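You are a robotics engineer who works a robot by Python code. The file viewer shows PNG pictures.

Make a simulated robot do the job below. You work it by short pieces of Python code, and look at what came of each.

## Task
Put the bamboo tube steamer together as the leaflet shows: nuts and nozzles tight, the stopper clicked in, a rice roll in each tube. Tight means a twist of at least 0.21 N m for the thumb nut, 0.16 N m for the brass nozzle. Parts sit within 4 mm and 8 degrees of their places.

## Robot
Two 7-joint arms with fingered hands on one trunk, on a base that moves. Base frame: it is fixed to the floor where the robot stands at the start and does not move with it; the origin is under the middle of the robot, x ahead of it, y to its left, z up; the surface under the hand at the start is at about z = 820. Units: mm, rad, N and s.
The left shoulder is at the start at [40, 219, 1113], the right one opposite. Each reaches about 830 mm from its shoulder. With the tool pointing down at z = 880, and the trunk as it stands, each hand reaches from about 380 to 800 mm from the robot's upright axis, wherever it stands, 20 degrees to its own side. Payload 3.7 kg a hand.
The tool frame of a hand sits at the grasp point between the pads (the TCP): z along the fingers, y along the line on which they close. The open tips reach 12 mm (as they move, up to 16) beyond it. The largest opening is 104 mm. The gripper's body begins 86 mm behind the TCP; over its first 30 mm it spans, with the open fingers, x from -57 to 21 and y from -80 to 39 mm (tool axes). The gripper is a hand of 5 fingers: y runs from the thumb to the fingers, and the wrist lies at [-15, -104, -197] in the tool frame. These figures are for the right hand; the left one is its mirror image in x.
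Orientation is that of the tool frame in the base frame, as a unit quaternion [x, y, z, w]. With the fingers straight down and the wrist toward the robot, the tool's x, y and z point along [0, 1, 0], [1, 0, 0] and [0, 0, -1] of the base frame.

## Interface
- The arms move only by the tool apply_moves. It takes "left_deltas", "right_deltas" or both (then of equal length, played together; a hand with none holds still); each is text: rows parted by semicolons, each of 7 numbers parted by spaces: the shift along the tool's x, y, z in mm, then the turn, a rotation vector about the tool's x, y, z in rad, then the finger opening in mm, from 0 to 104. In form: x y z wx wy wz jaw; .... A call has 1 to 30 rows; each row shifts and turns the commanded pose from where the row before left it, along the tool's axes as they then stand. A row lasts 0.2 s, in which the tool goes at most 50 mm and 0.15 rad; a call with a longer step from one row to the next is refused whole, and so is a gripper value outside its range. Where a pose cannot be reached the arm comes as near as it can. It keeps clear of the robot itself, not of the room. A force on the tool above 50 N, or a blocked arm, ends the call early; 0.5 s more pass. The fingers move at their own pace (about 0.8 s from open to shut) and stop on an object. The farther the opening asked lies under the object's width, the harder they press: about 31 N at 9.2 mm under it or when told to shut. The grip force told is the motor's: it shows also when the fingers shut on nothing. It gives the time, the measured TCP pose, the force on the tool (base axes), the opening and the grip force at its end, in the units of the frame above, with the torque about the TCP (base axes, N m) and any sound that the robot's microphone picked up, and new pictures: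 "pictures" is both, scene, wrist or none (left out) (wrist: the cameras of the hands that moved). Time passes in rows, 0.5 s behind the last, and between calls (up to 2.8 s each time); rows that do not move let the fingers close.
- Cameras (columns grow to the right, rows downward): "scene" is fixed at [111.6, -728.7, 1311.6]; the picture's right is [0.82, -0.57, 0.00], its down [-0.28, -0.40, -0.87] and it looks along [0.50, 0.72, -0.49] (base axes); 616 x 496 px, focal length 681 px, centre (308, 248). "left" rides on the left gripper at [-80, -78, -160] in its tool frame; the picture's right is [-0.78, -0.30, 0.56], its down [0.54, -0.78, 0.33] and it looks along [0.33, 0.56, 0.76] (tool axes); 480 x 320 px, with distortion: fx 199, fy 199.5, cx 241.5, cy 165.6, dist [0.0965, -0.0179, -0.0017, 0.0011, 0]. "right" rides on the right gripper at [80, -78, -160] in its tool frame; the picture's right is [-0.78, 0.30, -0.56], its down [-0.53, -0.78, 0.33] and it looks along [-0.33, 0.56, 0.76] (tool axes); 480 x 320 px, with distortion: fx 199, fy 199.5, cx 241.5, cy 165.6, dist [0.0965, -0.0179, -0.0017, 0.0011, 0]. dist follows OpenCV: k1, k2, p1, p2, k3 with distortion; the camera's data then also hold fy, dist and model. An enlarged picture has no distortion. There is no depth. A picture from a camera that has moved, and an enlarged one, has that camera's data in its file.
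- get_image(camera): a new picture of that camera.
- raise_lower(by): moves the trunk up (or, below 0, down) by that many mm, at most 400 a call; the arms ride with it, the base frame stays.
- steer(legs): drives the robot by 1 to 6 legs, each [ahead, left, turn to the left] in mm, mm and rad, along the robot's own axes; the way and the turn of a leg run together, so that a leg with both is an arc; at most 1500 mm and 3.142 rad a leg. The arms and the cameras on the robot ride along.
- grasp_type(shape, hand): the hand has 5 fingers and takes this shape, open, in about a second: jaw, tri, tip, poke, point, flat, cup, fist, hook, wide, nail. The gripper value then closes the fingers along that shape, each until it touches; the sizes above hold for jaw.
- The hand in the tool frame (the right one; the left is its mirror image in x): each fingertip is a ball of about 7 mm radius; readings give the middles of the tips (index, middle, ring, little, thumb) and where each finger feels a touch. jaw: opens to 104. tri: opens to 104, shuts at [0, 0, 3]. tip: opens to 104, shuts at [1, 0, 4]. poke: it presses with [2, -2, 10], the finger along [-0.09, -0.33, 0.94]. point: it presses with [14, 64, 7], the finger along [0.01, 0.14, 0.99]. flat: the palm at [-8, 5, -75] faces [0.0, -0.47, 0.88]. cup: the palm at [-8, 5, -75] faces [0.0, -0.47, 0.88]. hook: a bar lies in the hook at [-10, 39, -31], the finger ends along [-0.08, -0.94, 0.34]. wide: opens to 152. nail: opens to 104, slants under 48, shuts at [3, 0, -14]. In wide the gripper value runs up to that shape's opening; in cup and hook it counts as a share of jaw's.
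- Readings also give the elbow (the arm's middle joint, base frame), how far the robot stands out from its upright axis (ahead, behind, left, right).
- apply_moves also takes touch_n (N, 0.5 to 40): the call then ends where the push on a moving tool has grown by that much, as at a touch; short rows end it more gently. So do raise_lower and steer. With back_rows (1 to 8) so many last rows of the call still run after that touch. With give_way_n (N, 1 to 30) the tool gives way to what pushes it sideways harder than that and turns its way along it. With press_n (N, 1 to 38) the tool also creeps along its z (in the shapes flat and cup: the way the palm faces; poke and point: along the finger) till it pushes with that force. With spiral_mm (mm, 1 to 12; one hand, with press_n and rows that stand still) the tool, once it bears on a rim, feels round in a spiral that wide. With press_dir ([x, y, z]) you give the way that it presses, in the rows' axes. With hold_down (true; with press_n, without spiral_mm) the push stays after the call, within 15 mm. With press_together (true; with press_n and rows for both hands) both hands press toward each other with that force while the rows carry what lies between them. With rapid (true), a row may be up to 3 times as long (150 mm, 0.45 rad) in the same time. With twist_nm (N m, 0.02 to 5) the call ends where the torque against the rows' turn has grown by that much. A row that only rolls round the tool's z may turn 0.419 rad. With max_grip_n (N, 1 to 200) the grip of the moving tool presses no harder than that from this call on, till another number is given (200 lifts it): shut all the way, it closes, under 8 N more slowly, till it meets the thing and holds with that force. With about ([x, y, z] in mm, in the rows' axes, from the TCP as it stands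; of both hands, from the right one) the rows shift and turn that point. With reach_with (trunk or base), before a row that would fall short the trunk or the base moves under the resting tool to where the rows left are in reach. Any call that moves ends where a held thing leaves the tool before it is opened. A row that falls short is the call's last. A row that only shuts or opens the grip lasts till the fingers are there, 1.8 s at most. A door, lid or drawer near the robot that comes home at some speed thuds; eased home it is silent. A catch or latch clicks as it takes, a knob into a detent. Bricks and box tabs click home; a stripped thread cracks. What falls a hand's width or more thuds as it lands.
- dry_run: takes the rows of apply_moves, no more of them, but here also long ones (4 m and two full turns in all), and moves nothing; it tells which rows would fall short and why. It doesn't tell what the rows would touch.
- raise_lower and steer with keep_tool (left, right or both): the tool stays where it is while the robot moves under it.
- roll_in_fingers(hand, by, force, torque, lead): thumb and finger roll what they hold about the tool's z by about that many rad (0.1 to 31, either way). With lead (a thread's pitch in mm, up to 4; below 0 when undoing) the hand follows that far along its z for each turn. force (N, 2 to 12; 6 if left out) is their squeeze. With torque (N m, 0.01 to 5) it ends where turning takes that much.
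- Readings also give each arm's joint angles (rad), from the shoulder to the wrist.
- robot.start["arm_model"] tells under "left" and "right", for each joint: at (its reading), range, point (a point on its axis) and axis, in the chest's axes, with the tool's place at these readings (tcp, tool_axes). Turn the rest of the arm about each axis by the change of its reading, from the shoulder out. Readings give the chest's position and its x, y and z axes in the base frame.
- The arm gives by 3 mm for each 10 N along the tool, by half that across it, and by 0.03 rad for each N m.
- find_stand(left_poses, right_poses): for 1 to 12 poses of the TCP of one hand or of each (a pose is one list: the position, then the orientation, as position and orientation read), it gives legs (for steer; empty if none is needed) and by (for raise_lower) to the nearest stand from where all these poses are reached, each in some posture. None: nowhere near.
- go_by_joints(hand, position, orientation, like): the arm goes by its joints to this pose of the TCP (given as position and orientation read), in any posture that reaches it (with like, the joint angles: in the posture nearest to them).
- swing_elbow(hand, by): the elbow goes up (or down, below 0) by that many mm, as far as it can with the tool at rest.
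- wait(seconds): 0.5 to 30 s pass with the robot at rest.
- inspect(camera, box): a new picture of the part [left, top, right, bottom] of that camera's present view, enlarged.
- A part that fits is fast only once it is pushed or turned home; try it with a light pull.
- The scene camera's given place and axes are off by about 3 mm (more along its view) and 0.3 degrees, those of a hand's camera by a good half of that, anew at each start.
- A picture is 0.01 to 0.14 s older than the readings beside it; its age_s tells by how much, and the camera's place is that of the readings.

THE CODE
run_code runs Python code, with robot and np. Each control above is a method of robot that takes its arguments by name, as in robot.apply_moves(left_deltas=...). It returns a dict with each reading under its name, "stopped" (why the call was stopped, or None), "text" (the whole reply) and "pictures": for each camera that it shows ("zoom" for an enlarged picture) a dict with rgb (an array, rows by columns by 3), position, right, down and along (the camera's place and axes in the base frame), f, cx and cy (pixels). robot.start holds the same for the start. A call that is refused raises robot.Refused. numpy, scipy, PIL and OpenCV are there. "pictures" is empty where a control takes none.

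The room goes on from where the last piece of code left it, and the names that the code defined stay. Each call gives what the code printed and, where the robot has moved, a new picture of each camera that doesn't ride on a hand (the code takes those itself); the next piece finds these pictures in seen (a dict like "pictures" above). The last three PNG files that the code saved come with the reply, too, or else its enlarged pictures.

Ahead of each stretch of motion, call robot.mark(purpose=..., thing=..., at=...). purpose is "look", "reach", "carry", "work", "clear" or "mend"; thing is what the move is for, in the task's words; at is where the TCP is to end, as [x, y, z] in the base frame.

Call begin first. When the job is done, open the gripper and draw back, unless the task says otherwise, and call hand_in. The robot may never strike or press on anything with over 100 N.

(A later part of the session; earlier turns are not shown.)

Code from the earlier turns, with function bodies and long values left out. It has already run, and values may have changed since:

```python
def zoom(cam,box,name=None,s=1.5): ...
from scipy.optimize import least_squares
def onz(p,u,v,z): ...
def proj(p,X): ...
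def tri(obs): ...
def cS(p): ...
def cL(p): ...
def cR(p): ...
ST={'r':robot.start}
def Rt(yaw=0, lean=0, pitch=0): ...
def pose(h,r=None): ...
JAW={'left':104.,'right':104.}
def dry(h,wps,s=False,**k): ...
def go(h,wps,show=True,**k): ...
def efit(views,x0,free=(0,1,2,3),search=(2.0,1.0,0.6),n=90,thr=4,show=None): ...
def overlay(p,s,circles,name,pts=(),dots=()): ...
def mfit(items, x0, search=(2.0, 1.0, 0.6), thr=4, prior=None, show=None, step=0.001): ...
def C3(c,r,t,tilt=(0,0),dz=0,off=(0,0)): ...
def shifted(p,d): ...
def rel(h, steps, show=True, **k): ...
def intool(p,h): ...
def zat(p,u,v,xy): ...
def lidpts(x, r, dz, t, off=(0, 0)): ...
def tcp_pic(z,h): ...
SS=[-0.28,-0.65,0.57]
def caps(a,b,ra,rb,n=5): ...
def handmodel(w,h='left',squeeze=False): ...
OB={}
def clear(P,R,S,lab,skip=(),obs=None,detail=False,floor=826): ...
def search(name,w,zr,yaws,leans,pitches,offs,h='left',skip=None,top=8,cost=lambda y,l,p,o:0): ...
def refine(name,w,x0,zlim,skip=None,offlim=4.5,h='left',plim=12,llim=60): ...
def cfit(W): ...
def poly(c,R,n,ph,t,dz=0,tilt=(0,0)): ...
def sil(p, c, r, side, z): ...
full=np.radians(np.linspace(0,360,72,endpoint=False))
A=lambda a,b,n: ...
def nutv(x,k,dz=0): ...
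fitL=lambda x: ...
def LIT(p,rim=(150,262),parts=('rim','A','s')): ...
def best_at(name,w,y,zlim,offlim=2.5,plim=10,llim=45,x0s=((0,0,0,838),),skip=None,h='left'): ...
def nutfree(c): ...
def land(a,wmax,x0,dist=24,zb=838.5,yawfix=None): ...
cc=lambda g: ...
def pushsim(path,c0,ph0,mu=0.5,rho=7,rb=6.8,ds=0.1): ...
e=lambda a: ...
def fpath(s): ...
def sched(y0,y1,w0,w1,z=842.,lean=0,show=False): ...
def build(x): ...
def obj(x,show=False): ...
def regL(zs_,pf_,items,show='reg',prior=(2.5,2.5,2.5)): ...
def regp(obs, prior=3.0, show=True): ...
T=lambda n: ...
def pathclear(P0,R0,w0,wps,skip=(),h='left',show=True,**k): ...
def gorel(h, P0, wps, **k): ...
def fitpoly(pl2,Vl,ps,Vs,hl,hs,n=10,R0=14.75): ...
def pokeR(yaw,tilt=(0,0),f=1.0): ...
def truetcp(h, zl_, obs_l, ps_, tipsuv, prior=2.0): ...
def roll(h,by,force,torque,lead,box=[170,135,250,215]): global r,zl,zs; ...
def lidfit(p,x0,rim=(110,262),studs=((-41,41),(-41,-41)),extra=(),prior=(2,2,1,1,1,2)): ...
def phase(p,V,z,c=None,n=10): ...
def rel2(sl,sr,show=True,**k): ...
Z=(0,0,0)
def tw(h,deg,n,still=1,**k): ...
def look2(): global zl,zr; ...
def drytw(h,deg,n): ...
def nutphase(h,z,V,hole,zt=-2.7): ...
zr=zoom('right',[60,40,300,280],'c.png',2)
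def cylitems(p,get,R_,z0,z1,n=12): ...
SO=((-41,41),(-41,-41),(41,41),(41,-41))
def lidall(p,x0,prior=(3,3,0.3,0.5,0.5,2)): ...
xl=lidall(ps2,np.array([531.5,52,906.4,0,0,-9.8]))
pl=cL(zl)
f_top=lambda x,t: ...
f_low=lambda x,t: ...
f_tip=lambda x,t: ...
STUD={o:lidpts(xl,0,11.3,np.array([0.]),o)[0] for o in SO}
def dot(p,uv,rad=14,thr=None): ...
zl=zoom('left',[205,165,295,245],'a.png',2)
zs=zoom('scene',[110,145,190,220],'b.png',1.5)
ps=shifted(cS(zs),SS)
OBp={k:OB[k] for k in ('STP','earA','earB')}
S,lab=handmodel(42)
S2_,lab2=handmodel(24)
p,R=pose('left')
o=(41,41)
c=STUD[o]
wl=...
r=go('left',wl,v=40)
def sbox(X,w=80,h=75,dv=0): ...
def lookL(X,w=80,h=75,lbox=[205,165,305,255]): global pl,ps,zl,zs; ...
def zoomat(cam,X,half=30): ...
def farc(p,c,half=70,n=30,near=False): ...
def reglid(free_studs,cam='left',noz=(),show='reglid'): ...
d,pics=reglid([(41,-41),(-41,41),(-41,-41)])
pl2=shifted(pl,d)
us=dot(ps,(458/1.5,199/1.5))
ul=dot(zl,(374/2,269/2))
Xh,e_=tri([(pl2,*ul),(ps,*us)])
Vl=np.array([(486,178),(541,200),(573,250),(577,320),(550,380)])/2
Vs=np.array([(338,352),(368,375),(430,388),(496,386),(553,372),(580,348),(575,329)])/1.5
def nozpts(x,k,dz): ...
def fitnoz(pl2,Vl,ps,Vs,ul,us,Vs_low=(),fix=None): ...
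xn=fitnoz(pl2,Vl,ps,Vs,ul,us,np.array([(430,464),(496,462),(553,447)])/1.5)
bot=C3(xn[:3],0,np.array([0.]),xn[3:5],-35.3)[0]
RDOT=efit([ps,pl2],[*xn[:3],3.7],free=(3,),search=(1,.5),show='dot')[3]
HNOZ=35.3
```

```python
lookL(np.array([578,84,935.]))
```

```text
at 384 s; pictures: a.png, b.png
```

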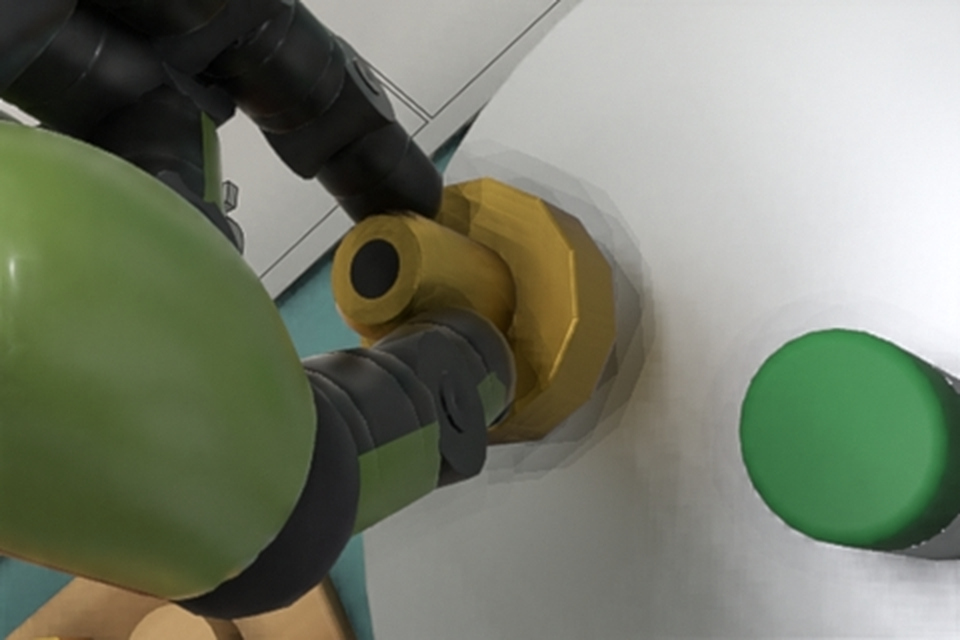

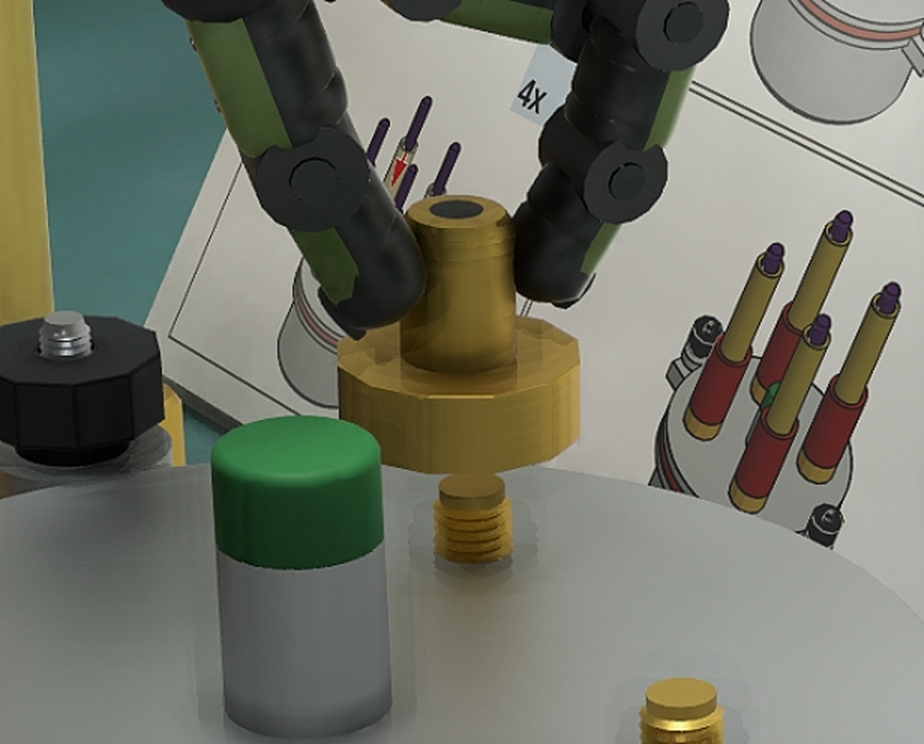

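```python
robot.mark(purpose='carry',thing='brass nozzle',at=[579.4,84.2,943])
r=rel('left',[((1.0,-0.3,-3),),((0.6,-0.2,-3),),((0,0,-2),)]+[((0,0,-1.2),)]*8,touch_n=2.2)
lookL(np.array([578,84,930.]))
```

```text
STOPPED: stopped in row 9 (left hand): the force on the tool changed by as much as was asked; the commanded pose now lies on the row's line, as far along as the tool got
left p [577.9  83.2 943.2] yaw -10.3 z [-0. -0. -1.] F [0.4, -1.7, -3.1] T [-0.03, -0.04, 0.02] w 16.1 g 9.5 elb [413.4, 401.7, 1163.4] q [1.356, 0.782, -1.597, 2.204, 0.714, -1.339, 1.344]
  * left_touch : [[0.7, 7.5, 2.7], None, None, None, [1.4, -9.5, 2.2]]
  * left joints allow a turn about the tool's z of : [4.014, -1.745]
  * stopped in row 9 (left hand) : the force on the tool changed by as much as was asked; the commanded pose now lies on the row's line, as far along as the tool got
  t 386.0 chest [144.6, -25.1, 1211.7]
at 386 s; pictures: scene, a.png, b.png
```

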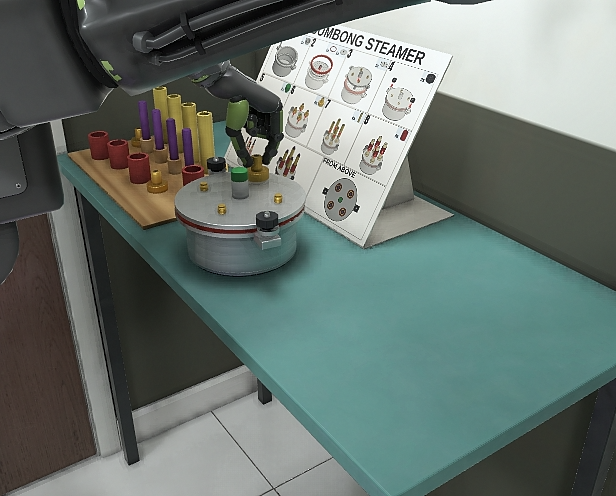

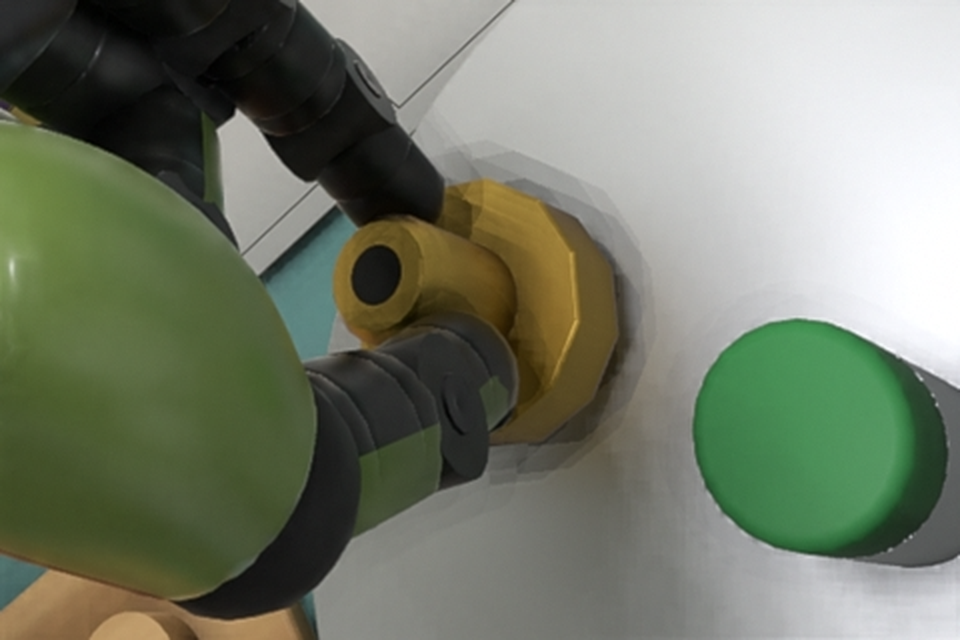

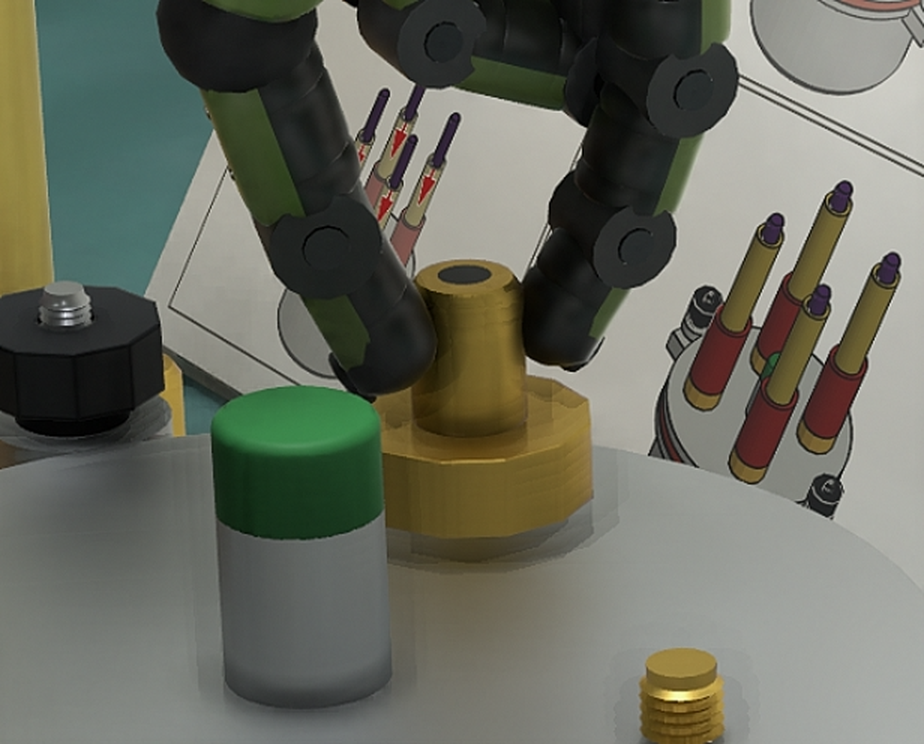

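```python
robot.mark(purpose='work',thing='brass nozzle',at=[578,83.5,937])
box1=sbox(np.array([578,84,930.]))
roll('left',6.3,5,0.2,1.6,box1)
```

```text
STOPPED: it turns too hard, or the strokes slip, at about 0.02 N m
left p [576.7  82.1 944.5] yaw 10.1 z [ 0.01 -0.   -1.  ] F [0.5, -0.2, 0.1] T [0.0, 0.0, 0.02] w 34.8 g 0.0 elb [436.2, 370.3, 1139.7] q [1.292, 0.651, -1.529, 2.19, 0.665, -1.674, 1.669]
  * fingers rolled : 6.109
  * strokes : 12
  t 454.5 chest [144.8, -24.9, 1211.4]
[-0.1, 23.3, 3.8] [-0.3, -24.6, 3.3]
.0]]
fingers rolled: 6.109
strokes: 12
stopped: it turns too hard, or the strokes slip, at about 0.02 N m
at 455 s; pictures: scene, a.png, b.png
```

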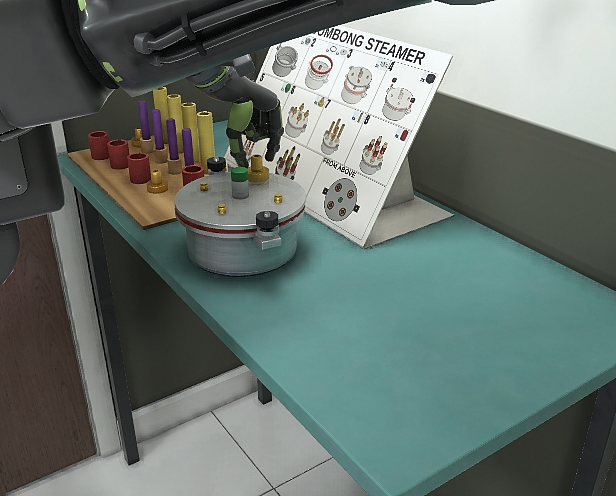

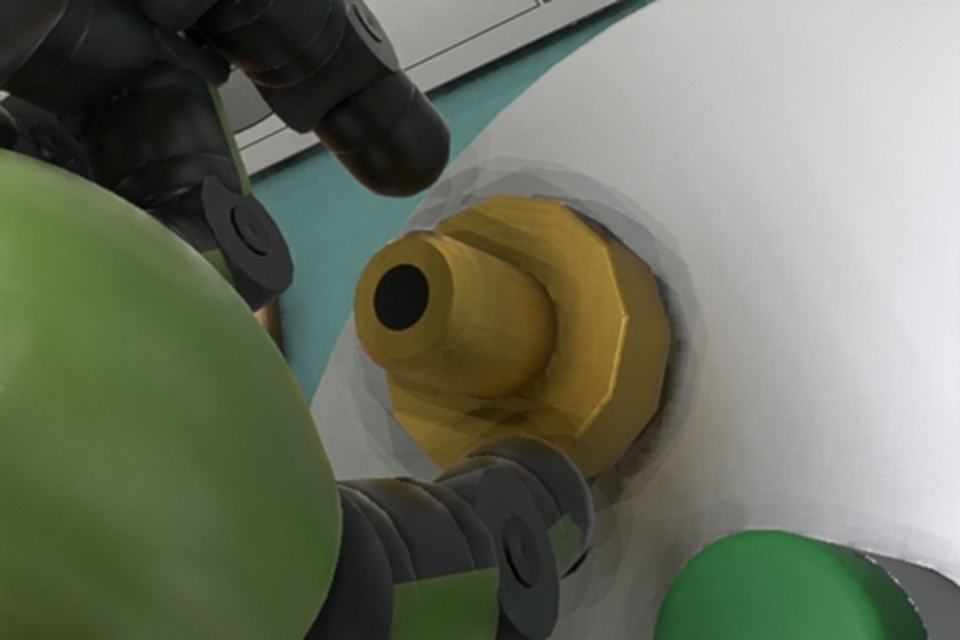

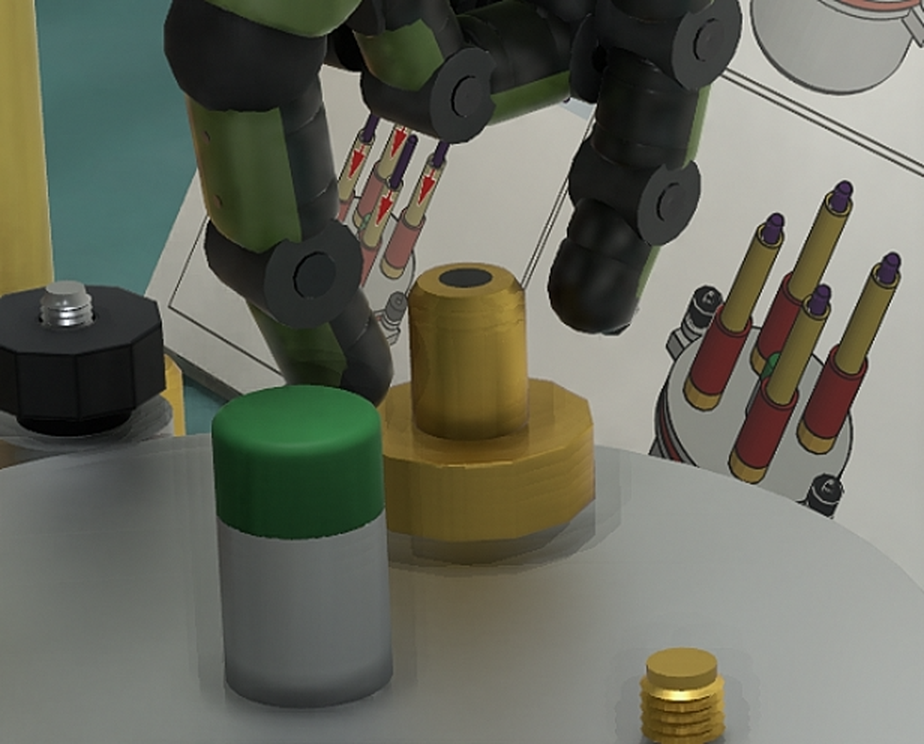

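```python
print(ST.keys()); print(ST['r']['text'])
ps=shifted(cS(zs),SS); pl=cL(zl)
ul=dot(pl,(401/2,297/2)); us=dot(ps,(466/1.5,277/1.5)); print(ul,us)
X,e=tri([(pl,*ul),(ps,*us)]); print('dot',X,e,'stud',STUD[(41,41)])
print('scene only z at stud axis:',zat(ps,*us,STUD[(41,41)][:2]) if 'zat' in globals() else None)
d,pics=reglid([(-41,41),(41,-41),(-41,-41)]); print(d)
```

```text
dict_keys(['r'])
time_s: 454.5
left_position: [576.7, 82.1, 944.5]
left_orientation: [0.642, 0.767, 0.001, 0.003]
left_ft_force: [0.5, -0.2, 0.1]
left_wrist_torque: [0.0, 0.0, 0.02]
left_gripper_width: 34.8
left_grasp_force: 0.0
left_shape: tip
left_fingertips: [[-0.1, 23.3, 3.8], [9.2, -3.6, -46.2], [25.0, -7.3, -54.9], [36.4, -8.5, -61.7], [-0.3, -24.6, 3.3]]
left_joint angles: [1.292, 0.651, -1.529, 2.19, 0.665, -1.674, 1.669]
left_elbow: [436.2, 370.3, 1139.7]
right_position: [600.4, -151.6, 1268.4]
right_orientation: [0.61, 0.793, 0.001, -0.003]
right_ft_force: [-0.7, -0.2, 0.2]
right_wrist_torque: [-0.01, 0.01, 0.01]
right_gripper_width: 34.1
right_grasp_force: 0.0
right_shape: tip
right_fingertips: [[0.3, 25.4, 3.6], [-9.2, -3.7, -47.2], [-25.7, -6.9, -54.1], [-36.1, -7.8, -62.3], [0.0, -26.1, 3.5]]
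right_joint angles: [1.869, 0.649, -1.065, 1.798, -1.693, 1.777, -2.285]
right_elbow: [430.4, -421.0, 1301.1]
trunk travel left (down, up): [-450.0, 22.0]
robot x, y, heading: [144.3, -24.5, -0.007]
stands out: [507.0, 307.0, 457.0, 473.0]
chest position: [144.8, -24.9, 1211.4]
chest axes: [[1.0, -0.0014, -0.0027], [0.0014, 1.0, 0.0003], [0.0026, -0.0003, 1.0]]
fingers rolled: 6.109
strokes: 12
stopped: it turns too hard, or the strokes slip, at about 0.02 N m
[200.85 148.69] [310.34 185.16]
dot [578.86  82.77 946.68] [0.84 0.84] stud [578.66  84.13 918.13]
scene only z at stud axis: [578.67  84.12 946.19]
reglid [-0.62  2.8  -2.32] [(30, 0.04), (29, 0.05), (29, 0.24), (36, 0.32)]
[-0.62  2.8  -2.32]
at 455 s; pictures: 565_zoom.png, 567_zoom.png, 569_zoom.png
```

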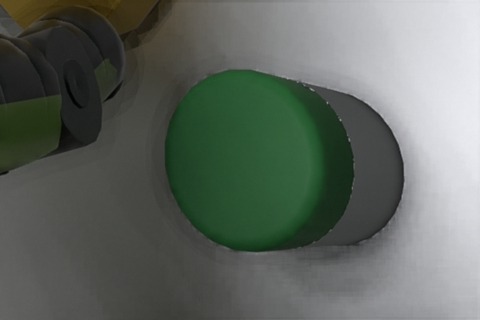

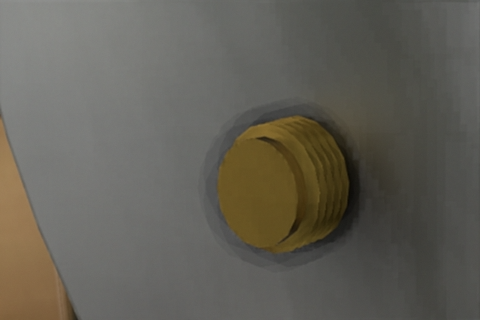

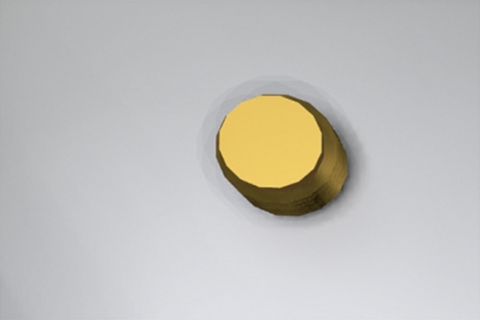

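```python
Xd=np.r_[STUD[(41,41)][:2],946.2]
P0=truetcp('left',zl,[(ul,Xd)],ps,{0:(592/1.5,287/1.5)})
print('reglid-based',tcp_pic(zl,'left')+d)
print(list(OBp.items()))
print(HNOZ,RDOT)
R=pose('left')[1]; print('dot in tool',R.inv().apply(Xd-P0))
for y in (10,0,-10,-20,-30,-45):
    S,lab=handmodel(45,'left'); R_=Rt(y); P=np.r_[Xd[:2],923.3]+R_.apply([1,0,0])
    ob={k:v for k,v in OBp.items()}
    print(y,clear(P,R_,S,lab,obs=ob,detail=True,floor=820))
```

```text
true tcp [577.49  82.74 942.88] d [-0.54  1.77 -0.92] res [0.14 0.31 0.64 0.06]
reglid-based [577.4   83.77 941.48]
[('STP', (531.2, 50.8, 11.9, 946.3)), ('earA', (547.8, 154.2, 15, 928)), ('earB', (512.6, -52.2, 15, 928)), ('Z-4141', (np.float64(497.8701301893478), np.float64(98.18963868443544), 8.4, 942.1)), ('F-4141', (np.float64(497.8701301893478), np.float64(98.18963868443544), 18.7, 919)), ('Z-41-41', (np.float64(483.8097833738973), np.float64(17.404091790228215), 8.4, 942.1)), ('F-41-41', (np.float64(483.8097833738973), np.float64(17.404091790228215), 18.7, 919)), ('Z4141', (np.float64(578.655605248419), np.float64(84.129375485228), 8.4, 942.1)), ('F4141', (np.float64(578.655605248419), np.float64(84.129375485228), 18.7, 919)), ('Z41-41', (np.float64(564.5952584329684), np.float64(3.343828591020788), 8.4, 942.1)), ('F41-41', (np.float64(564.5952584329684), np.float64(3.343828591020788), 18.7, 919))]
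35.3 3.855779354916658
dot in tool [ 1.15  1.41 -3.31]
10 [('F4141', 'index', 4.0), ('Z4141', 'middle', 4.2), ('STP', 'thumb', 7.0), ('F-4141', 'thumb', 25.7)]
0 [('F4141', 'index', 4.0), ('Z4141', 'middle', 4.2), ('STP', 'thumb', 12.8), ('F-4141', 'thumb', 23.6)]
-10 [('F4141', 'index', 4.0), ('Z4141', 'middle', 4.2), ('STP', 'thumb', 19.1), ('F-4141', 'thumb', 23.0)]
-20 [('F4141', 'index', 4.0), ('Z4141', 'middle', 4.2), ('F-4141', 'thumb', 24.0), ('STP', 'thumb', 25.5)]
-30 [('F4141', 'index', 4.0), ('Z4141', 'middle', 4.2), ('F-4141', 'thumb', 26.5), ('earA', 'thumb', 28.5)]
-45 [('F4141', 'index', 4.0), ('Z4141', 'middle', 4.2), ('earA', 'thumb', 21.8), ('F-4141', 'thumb', 32.6)]
at 455 s; pictures: none, as the robot has not moved
```

```python
P0=np.array([577.45,83.1,942.4]); JAW['left']=35
R_=Rt(-10); Pf=np.r_[Xd[:2],923.8]+R_.apply([0.8,0,0])
robot.mark(purpose='reach',thing='brass nozzle',at=Pf.round(1).tolist())
r=gorel('left',P0,[(Pf+[0,0,11],Rt(-5),45),(Pf,R_,45)],v=6,touch_n=3)
lookL(np.array([578,84,930.]))
```

```text
left p [578.4  82.9 924.1] yaw -10.2 z [-0.01  0.   -1.  ] F [0.2, 1.2, -0.9] T [0.01, 0.02, -0.02] w 44.4 g 0.0 elb [414.7, 400.2, 1143.9] q [1.292, 0.777, -1.583, 2.183, 0.668, -1.332, 1.332]
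  * left joints allow a turn about the tool's z of : [4.014, -1.745]
  t 456.1 chest [144.6, -24.4, 1211.1]
at 456 s; pictures: scene, a.png, b.png
```

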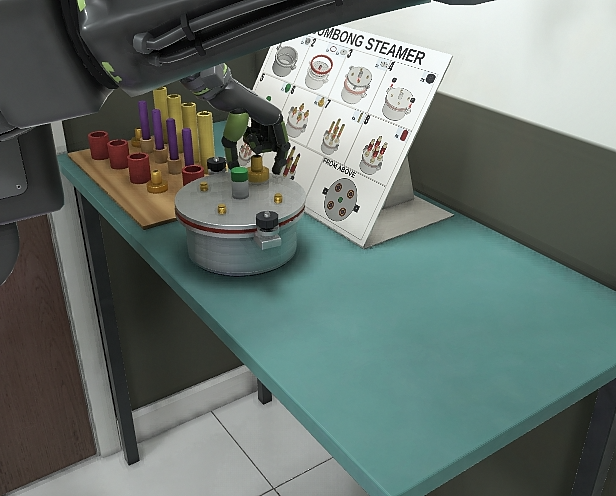

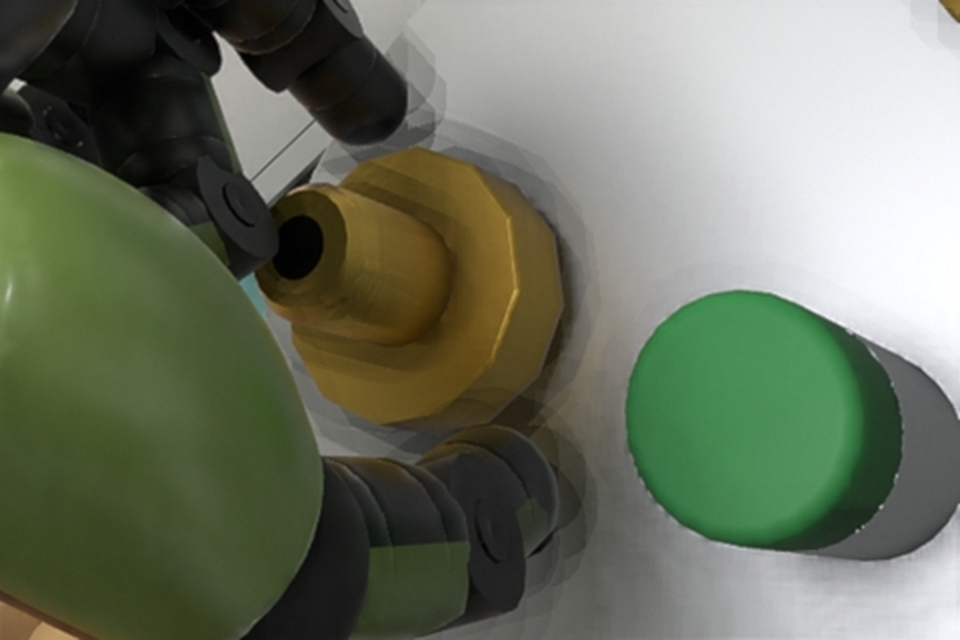

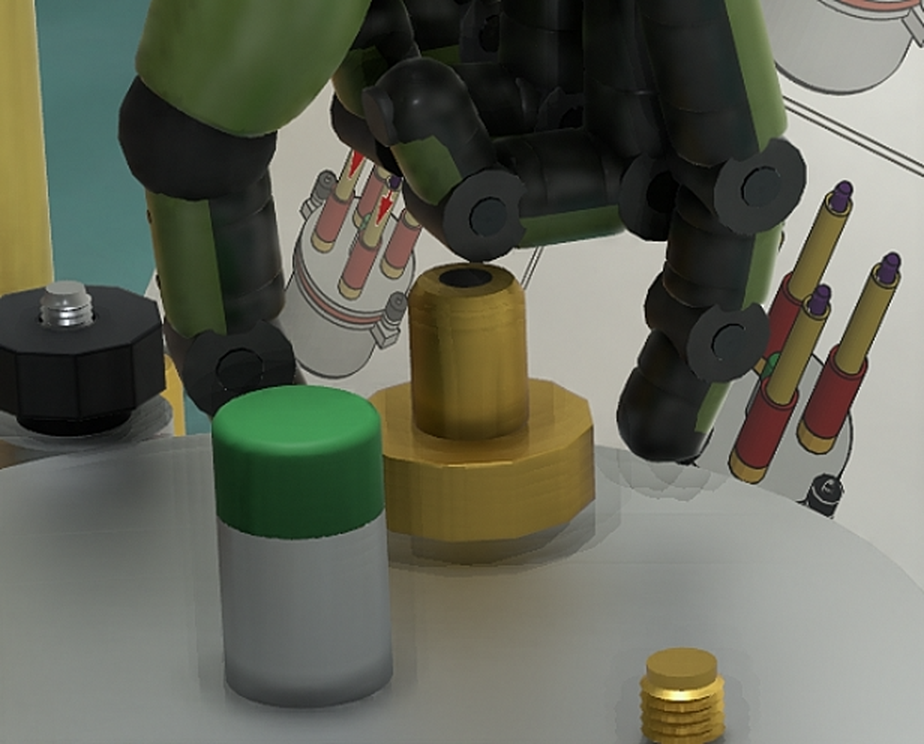

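```python
def noztool(V,dotuv,zdot=None,h='left'):
    # flange top vertices and dot in the hand picture (a.png px /2), with the flange radius as scale
    pt=intool(pl if h=='left' else cR(zr),h); V=np.array(V,float)/2
    W=np.array([onz(pt,u,v,0.) for u,v in V]); c,_=cfit(W); an=np.arctan2(W[:,1]-c[1],W[:,0]-c[0]); ph=np.degrees(np.angle(np.exp(12j*an).sum()))/12
    k=np.round((np.degrees(an)-ph)/30)
    def res(x):
        a=np.radians(x[3]+30*k); P=np.stack([x[0]+18.3*np.cos(a),x[1]+18.3*np.sin(a),np.full(len(a),x[2])],1)
        return np.r_[(proj(pt,P)-V).ravel(),2*(proj(pt,[x[0],x[1],x[2]-22.2])[0]-np.array(dotuv)/2)]
    s=least_squares(res,[c[0],c[1],0,ph]); print('flange top in tool',s.x.round(2),'res',np.abs(s.fun).max().round(2)); return s.x
x=noztool([(417,148),(468,168),(505,222),(519,290),(497,360),(450,410),(383,425),(330,399)],(297,247))
P0=truetcp('left',zl,[((297/2,247/2),Xd)],ps,{0:(660/1.5,420/1.5)})
R=pose('left')[1]; print('dot in tool',R.inv().apply(Xd-P0))
```

```text
flange top in tool [ 2.38 -0.86 -0.42 -0.44] res 3.34
true tcp [579.22  84.17 923.3 ] d [-0.52 -0.46 -1.5 ] res [0.03 0.08 0.17 0.15]
dot in tool [ -0.12  -0.72 -22.9 ]
at 456 s; pictures: none, as the robot has not moved
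```

```python
robot.mark(purpose='work',thing='brass nozzle',at=[578.4,83,920])
roll('left',6.3,6,0.06,1.75,box1)
ps=shifted(cS(zs),SS); pl=cL(zl)
us=dot(ps,(466/1.5,284/1.5)); print(us,zat(ps,*us,STUD[(41,41)][:2]))
```

```text
left p [579.2  83.8 922.6] yaw -10.1 z [-0.01  0.   -1.  ] F [0.1, -0.2, 0.0] T [0.0, -0.01, 0.02] w 39.7 g 0.1 elb [414.0, 400.6, 1143.0] q [1.288, 0.777, -1.583, 2.18, 0.663, -1.328, 1.332]
  * left_mean force : [0.39, 0.01, 0.2]
  * right_mean force : [-0.03, 0.23, -0.07]
  * fingers rolled : 6.248
  * strokes : 11
  t 480.9 chest [144.6, -24.5, 1211.1]
[-0.8, 26.9, 4.3] [0.2, -28.5, 2.5]
ngers rolled: 6.248
strokes: 11
dot failed 7516
[310.67 189.33] [578.7  84.1 945.2]
at 481 s; pictures: scene, a.png, b.png
```

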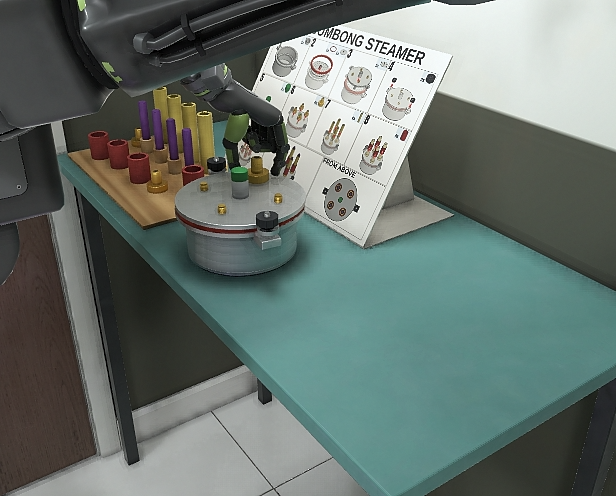

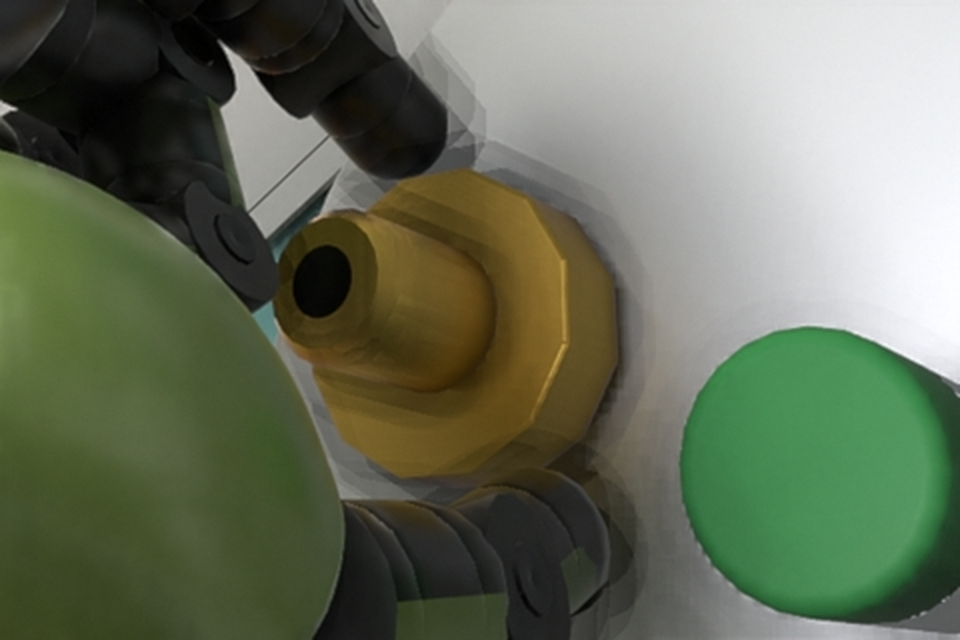

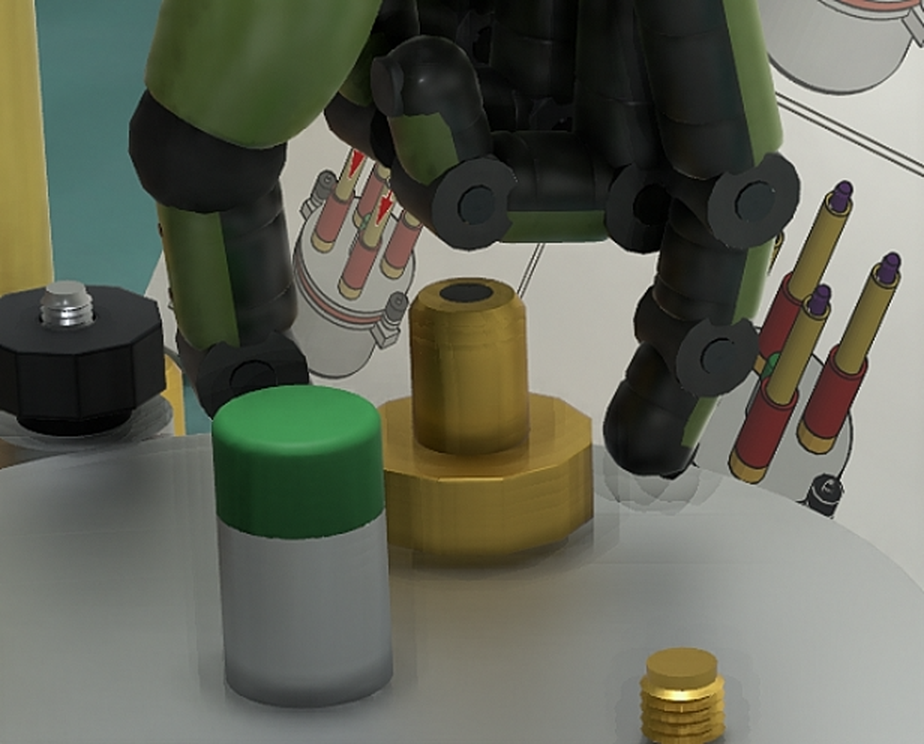

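```python
def nozstate(o,ua,ub,tip=None):
    global ps,pl,Xd,P0
    ps=shifted(cS(zs),SS); pl=cL(zl)
    us=dot(ps,(ub[0]/1.5,ub[1]/1.5)); ul=dot(pl,(ua[0]/2,ua[1]/2))
    Xs=zat(ps,*us,STUD[o][:2]); Xd=np.r_[STUD[o][:2],Xs[2]]; print('dot by scene',Xs.round(2),'off axis',(Xs-Xd).round(2)[:2])
    P0=truetcp('left',zl,[(ul,Xd)],ps,{} if tip is None else {tip[0]:(tip[1]/1.5,tip[2]/1.5)})
    dt=pose('left')[1].inv().apply(Xd-P0); print('dot in tool',dt.round(2)); return dt
dt=nozstate((41,41),(322,281),(466,293),(0,647,432))
```

```text
dot failed 7777
dot by scene [578.66  84.13 943.79] off axis [ 0.01 -0.  ]
true tcp [579.83  84.27 921.77] d [-0.15  0.17 -0.52] res [0.01 0.01 0.02 0.04]
dot in tool [ -0.34  -1.35 -22.01]
at 481 s; pictures: none, as the robot has not moved
```

```python
roll('left',11,6,0.06,2.0,box1)
```

```text
STOPPED: the twist at the wrist rose to the torque asked for
left p [578.1  83.7 922.5] yaw -10.2 z [-0.01  0.   -1.  ] F [0.1, -0.4, -0.2] T [-0.01, 0.04, 0.0] w 35.1 g 0.0 elb [413.4, 402.6, 1143.2] q [1.285, 0.777, -1.585, 2.18, 0.66, -1.326, 1.333]
  * left_mean force : [-0.24, -0.25, 0.08]
  * right_mean force : [0.08, 0.03, 0.14]
  * fingers rolled : 6.475
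  * strokes : 10
  t 503.4 chest [144.5, -24.5, 1211.1]
[-11.4, 23.8, 4.2] [11.9, -26.8, 2.8]
ngers rolled: 6.475
strokes: 10
stopped: the twist at the wrist rose to the torque asked for
at 504 s; pictures: scene, a.png, b.png
```

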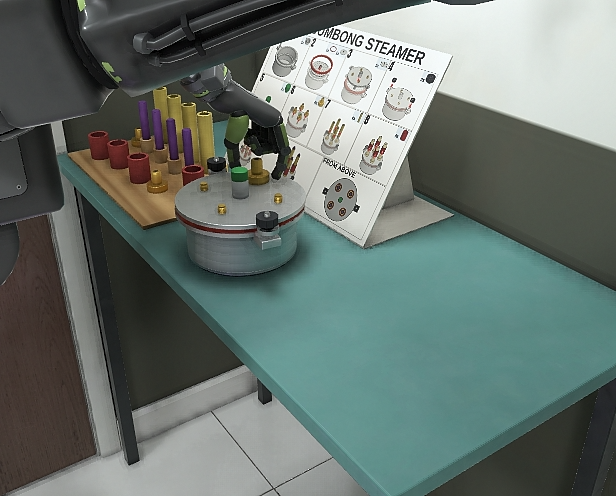

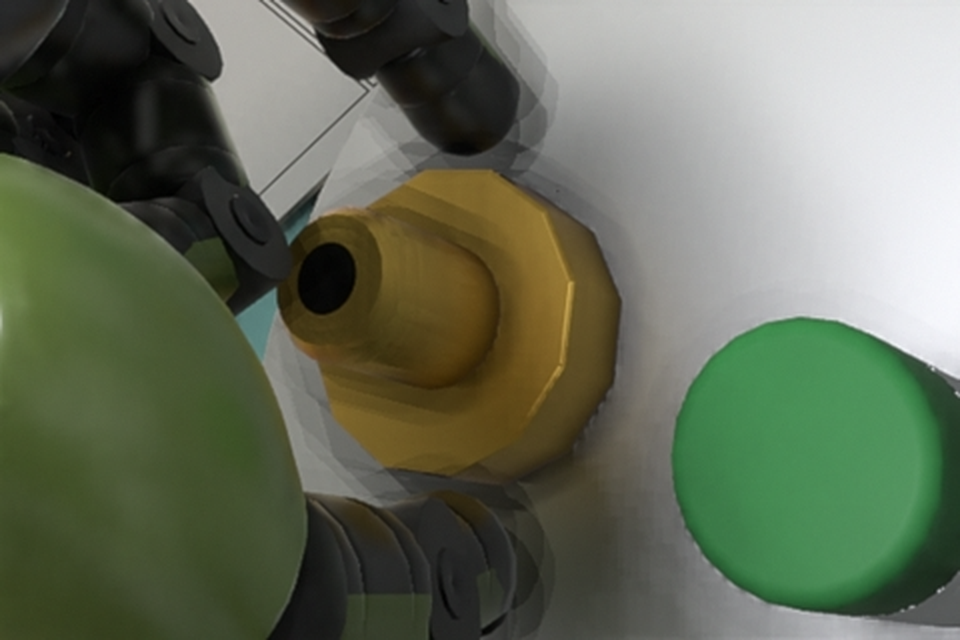

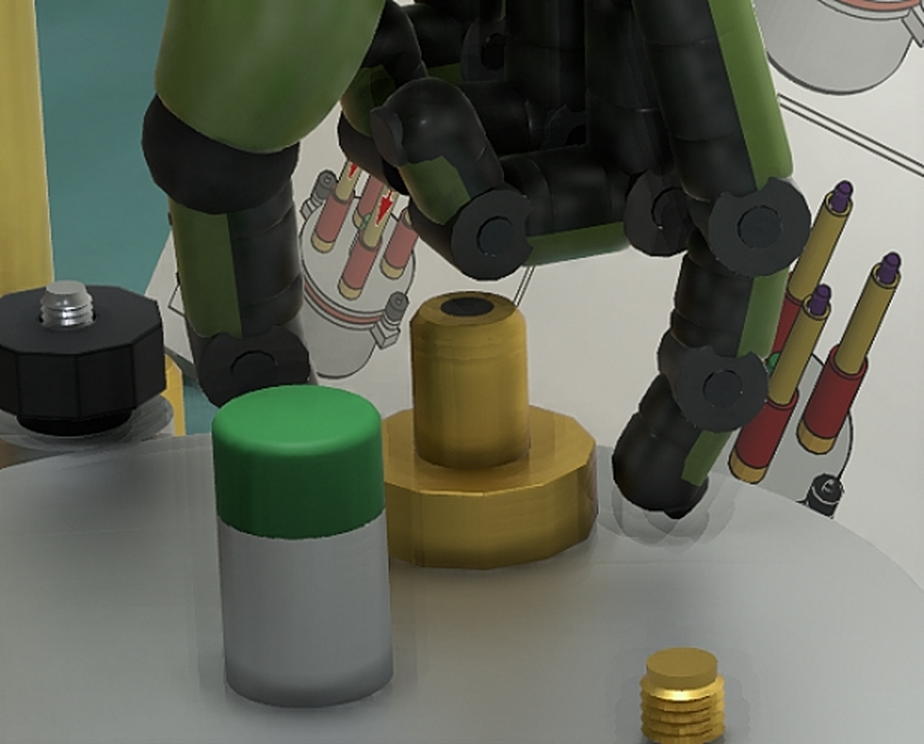

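```python
dt=nozstate((41,41),(327,278),(466,307),(0,657,466))
zt=Xd[2]-22.2
plc=shifted(pl,P0-tcp_pic(zl,'left'))
phase(plc,np.array([(545,212),(571,283),(566,368),(527,428)])/2,zt,Xd[:2],12)
phase(ps,np.array([(412,491),(487,493),(556,481),(595,458)])/1.5,zt,Xd[:2],12)
```

```text
dot by scene [579.41  83.69 942.05] off axis [ 0.76 -0.44]
true tcp [579.46  84.52 920.38] d [-0.14  0.86 -1.13] res [0.04 0.21 0.39 0.09]
dot in tool [ -0.51  -0.88 -21.67]
centre [577.81  83.49] R 17.8 vertex phase 4.7 [ 3.  3.  4. 10.]
centre [578.87  84.95] R 20.1 vertex phase 6.7 [3. 6. 9. 9.]
at 504 s; pictures: none, as the robot has not moved
```

```python
R=pose('left')[1]; d=R.apply([0.3,-0.9,0])+[0,0,-1.9]
JAW['left']=38
robot.mark(purpose='work',thing='brass nozzle',at=[577.5,84,920.5])
r=rel('left',[(d*0.5,None,42),(d*0.5,None,42),(Z,None,42),(Z,None,0),(Z,None,0)],max_grip_n=16)
print(r['left_fingertips'])
zl=zoom('left',[205,165,295,245],'a.png',2); zs=zoom('scene',box1,'b.png',1.5)
drytw('left',90,24)
```

```text
left p [577.6  82.7 919.8] yaw -10.2 z [-0.01  0.   -1.  ] F [0.1, 0.3, 0.0] T [0.0, -0.02, -0.01] w 27.1 g 15.9 elb [413.2, 401.7, 1142.6] q [1.281, 0.777, -1.587, 2.18, 0.656, -1.325, 1.333]
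  * left_mean force : [0.32, -0.1, 0.28]
  * left_touch : [[0.0, 17.8, 2.8], None, None, None, [0.4, -17.7, 3.7]]
  * right_mean force : [0.02, 0.09, -0.18]
  * left joints allow a turn about the tool's z of : [4.014, -1.745]
  t 505.7 chest [144.5, -24.6, 1211.1]
[[-0.4, 19.4, 2.8], [8.1, -4.4, -54.0], [24.7, -7.2, -61.3], [35.5, -7.5, -67.2], [0.1, -20.0, 2.7]]
every row is in reach
   0 [578.  83. 920.] e0.0 elb [ 410.  405. 1146.] [ 1.29  0.8  -1.59  2.17  0.67 -1.26  1.26]
   4 [578.  83. 920.] e0.0 elb [ 398.  420. 1157.] [ 1.32  0.86 -1.62  2.14  0.79 -1.04  0.96]
   8 [578.  83. 920.] e0.0 elb [ 393.  428. 1168.] [ 1.37  0.9  -1.66  2.07  1.   -0.85  0.59]
   12 [578.  83. 920.] e0.0 elb [ 394.  428. 1178.] [ 1.42  0.9  -1.7   1.98  1.32 -0.74  0.12]
   16 [578.  83. 920.] e0.0 elb [ 400.  422. 1177.] [ 1.42  0.87 -1.69  1.88  1.64 -0.77 -0.38]
   20 [578.  83. 920.] e0.0 elb [ 410.  411. 1170.] [ 1.39  0.82 -1.63  1.76  1.87 -0.9  -0.79]
   23 [578.  83. 920.] e0.0 elb [ 421.  399. 1165.] [ 1.37  0.77 -1.6   1.67  1.97 -1.03 -1.03]
at 506 s; pictures: scene, a.png, b.png
```

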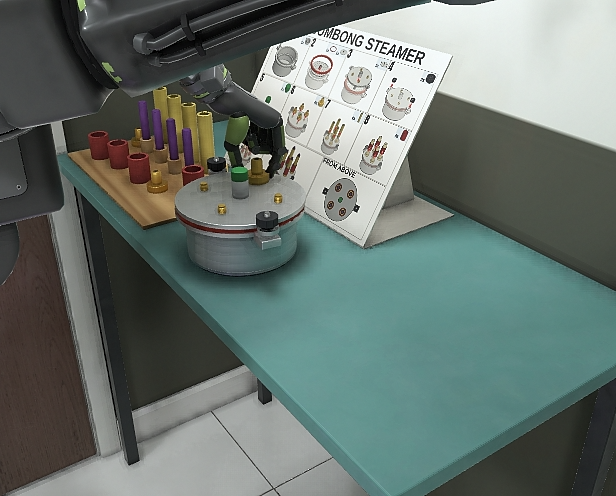

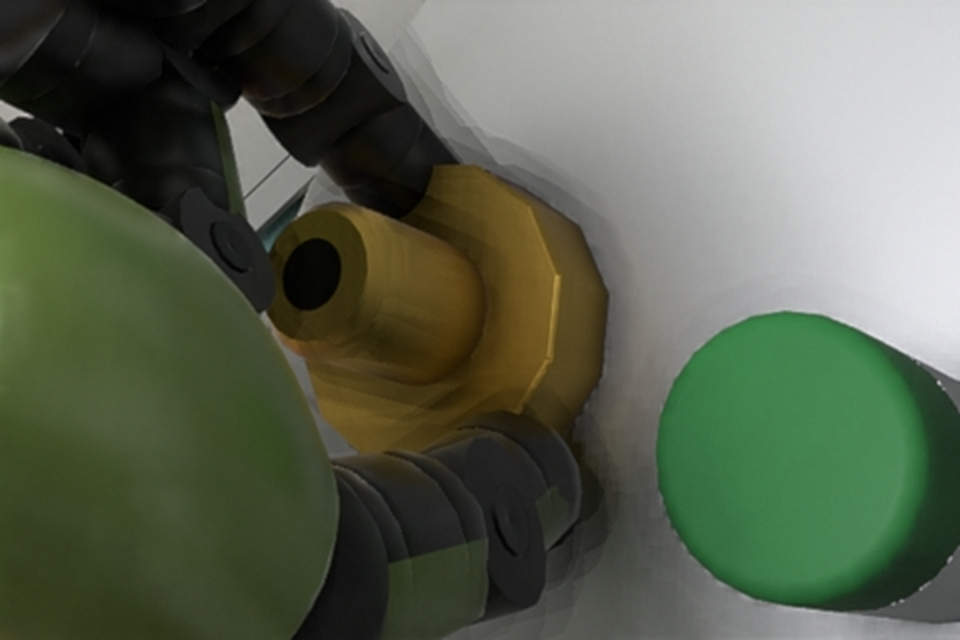

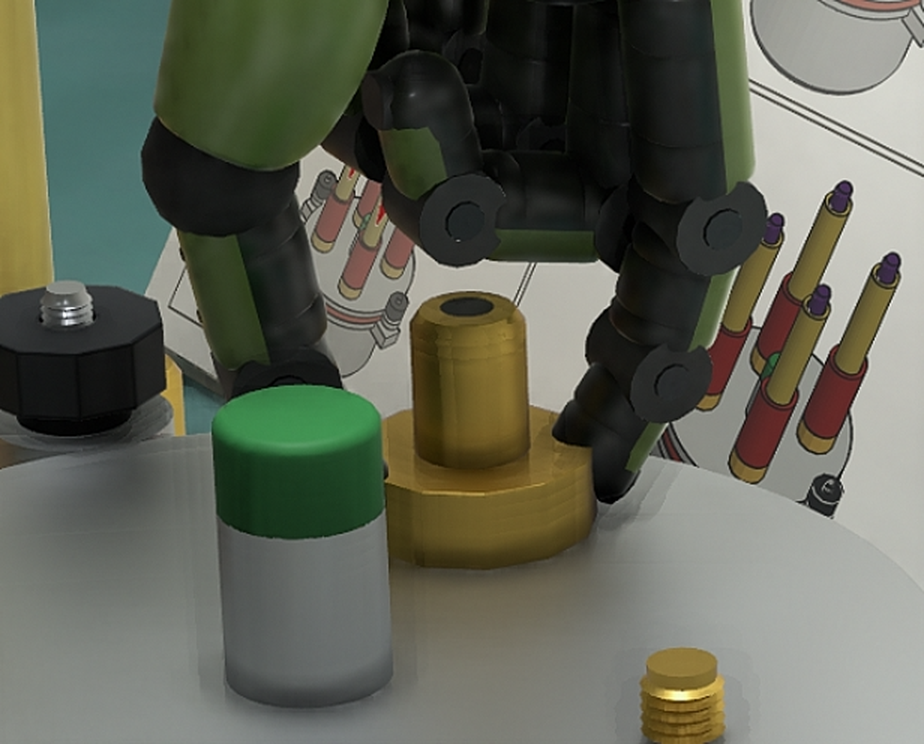

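```python
r=tw('left',84,28,1,twist_nm=0.21)
zl=zoom('left',[205,165,295,245],'a.png',2); zs=zoom('scene',box1,'b.png',1.5)
```

```text
STOPPED: stopped in row 7 (left hand): the torque grew by the amount asked; the commanded pose is now the measured one
left p [578.2  83.5 921.1] yaw -29.2 z [-0.    0.01 -1.  ] F [-0.1, -0.3, 0.0] T [-0.02, 0.02, 0.22] w 26.4 g 16.3 elb [396.6, 420.9, 1154.7] q [1.311, 0.864, -1.604, 2.147, 0.785, -1.051, 0.953]
  * left_touch : [[-0.6, 18.1, 4.2], None, None, None, [-2.2, -16.9, 2.4]]
  * left joints allow a turn about the tool's z of : [3.665, -2.094]
  * stopped in row 7 (left hand) : the torque grew by the amount asked; the commanded pose is now the measured one
  t 508.4 chest [144.5, -24.4, 1211.1]
tips [-0.4, 18.4, 4.2] [-1.5, -20.5, 3.2]
at 508 s; pictures: scene, a.png, b.png
```

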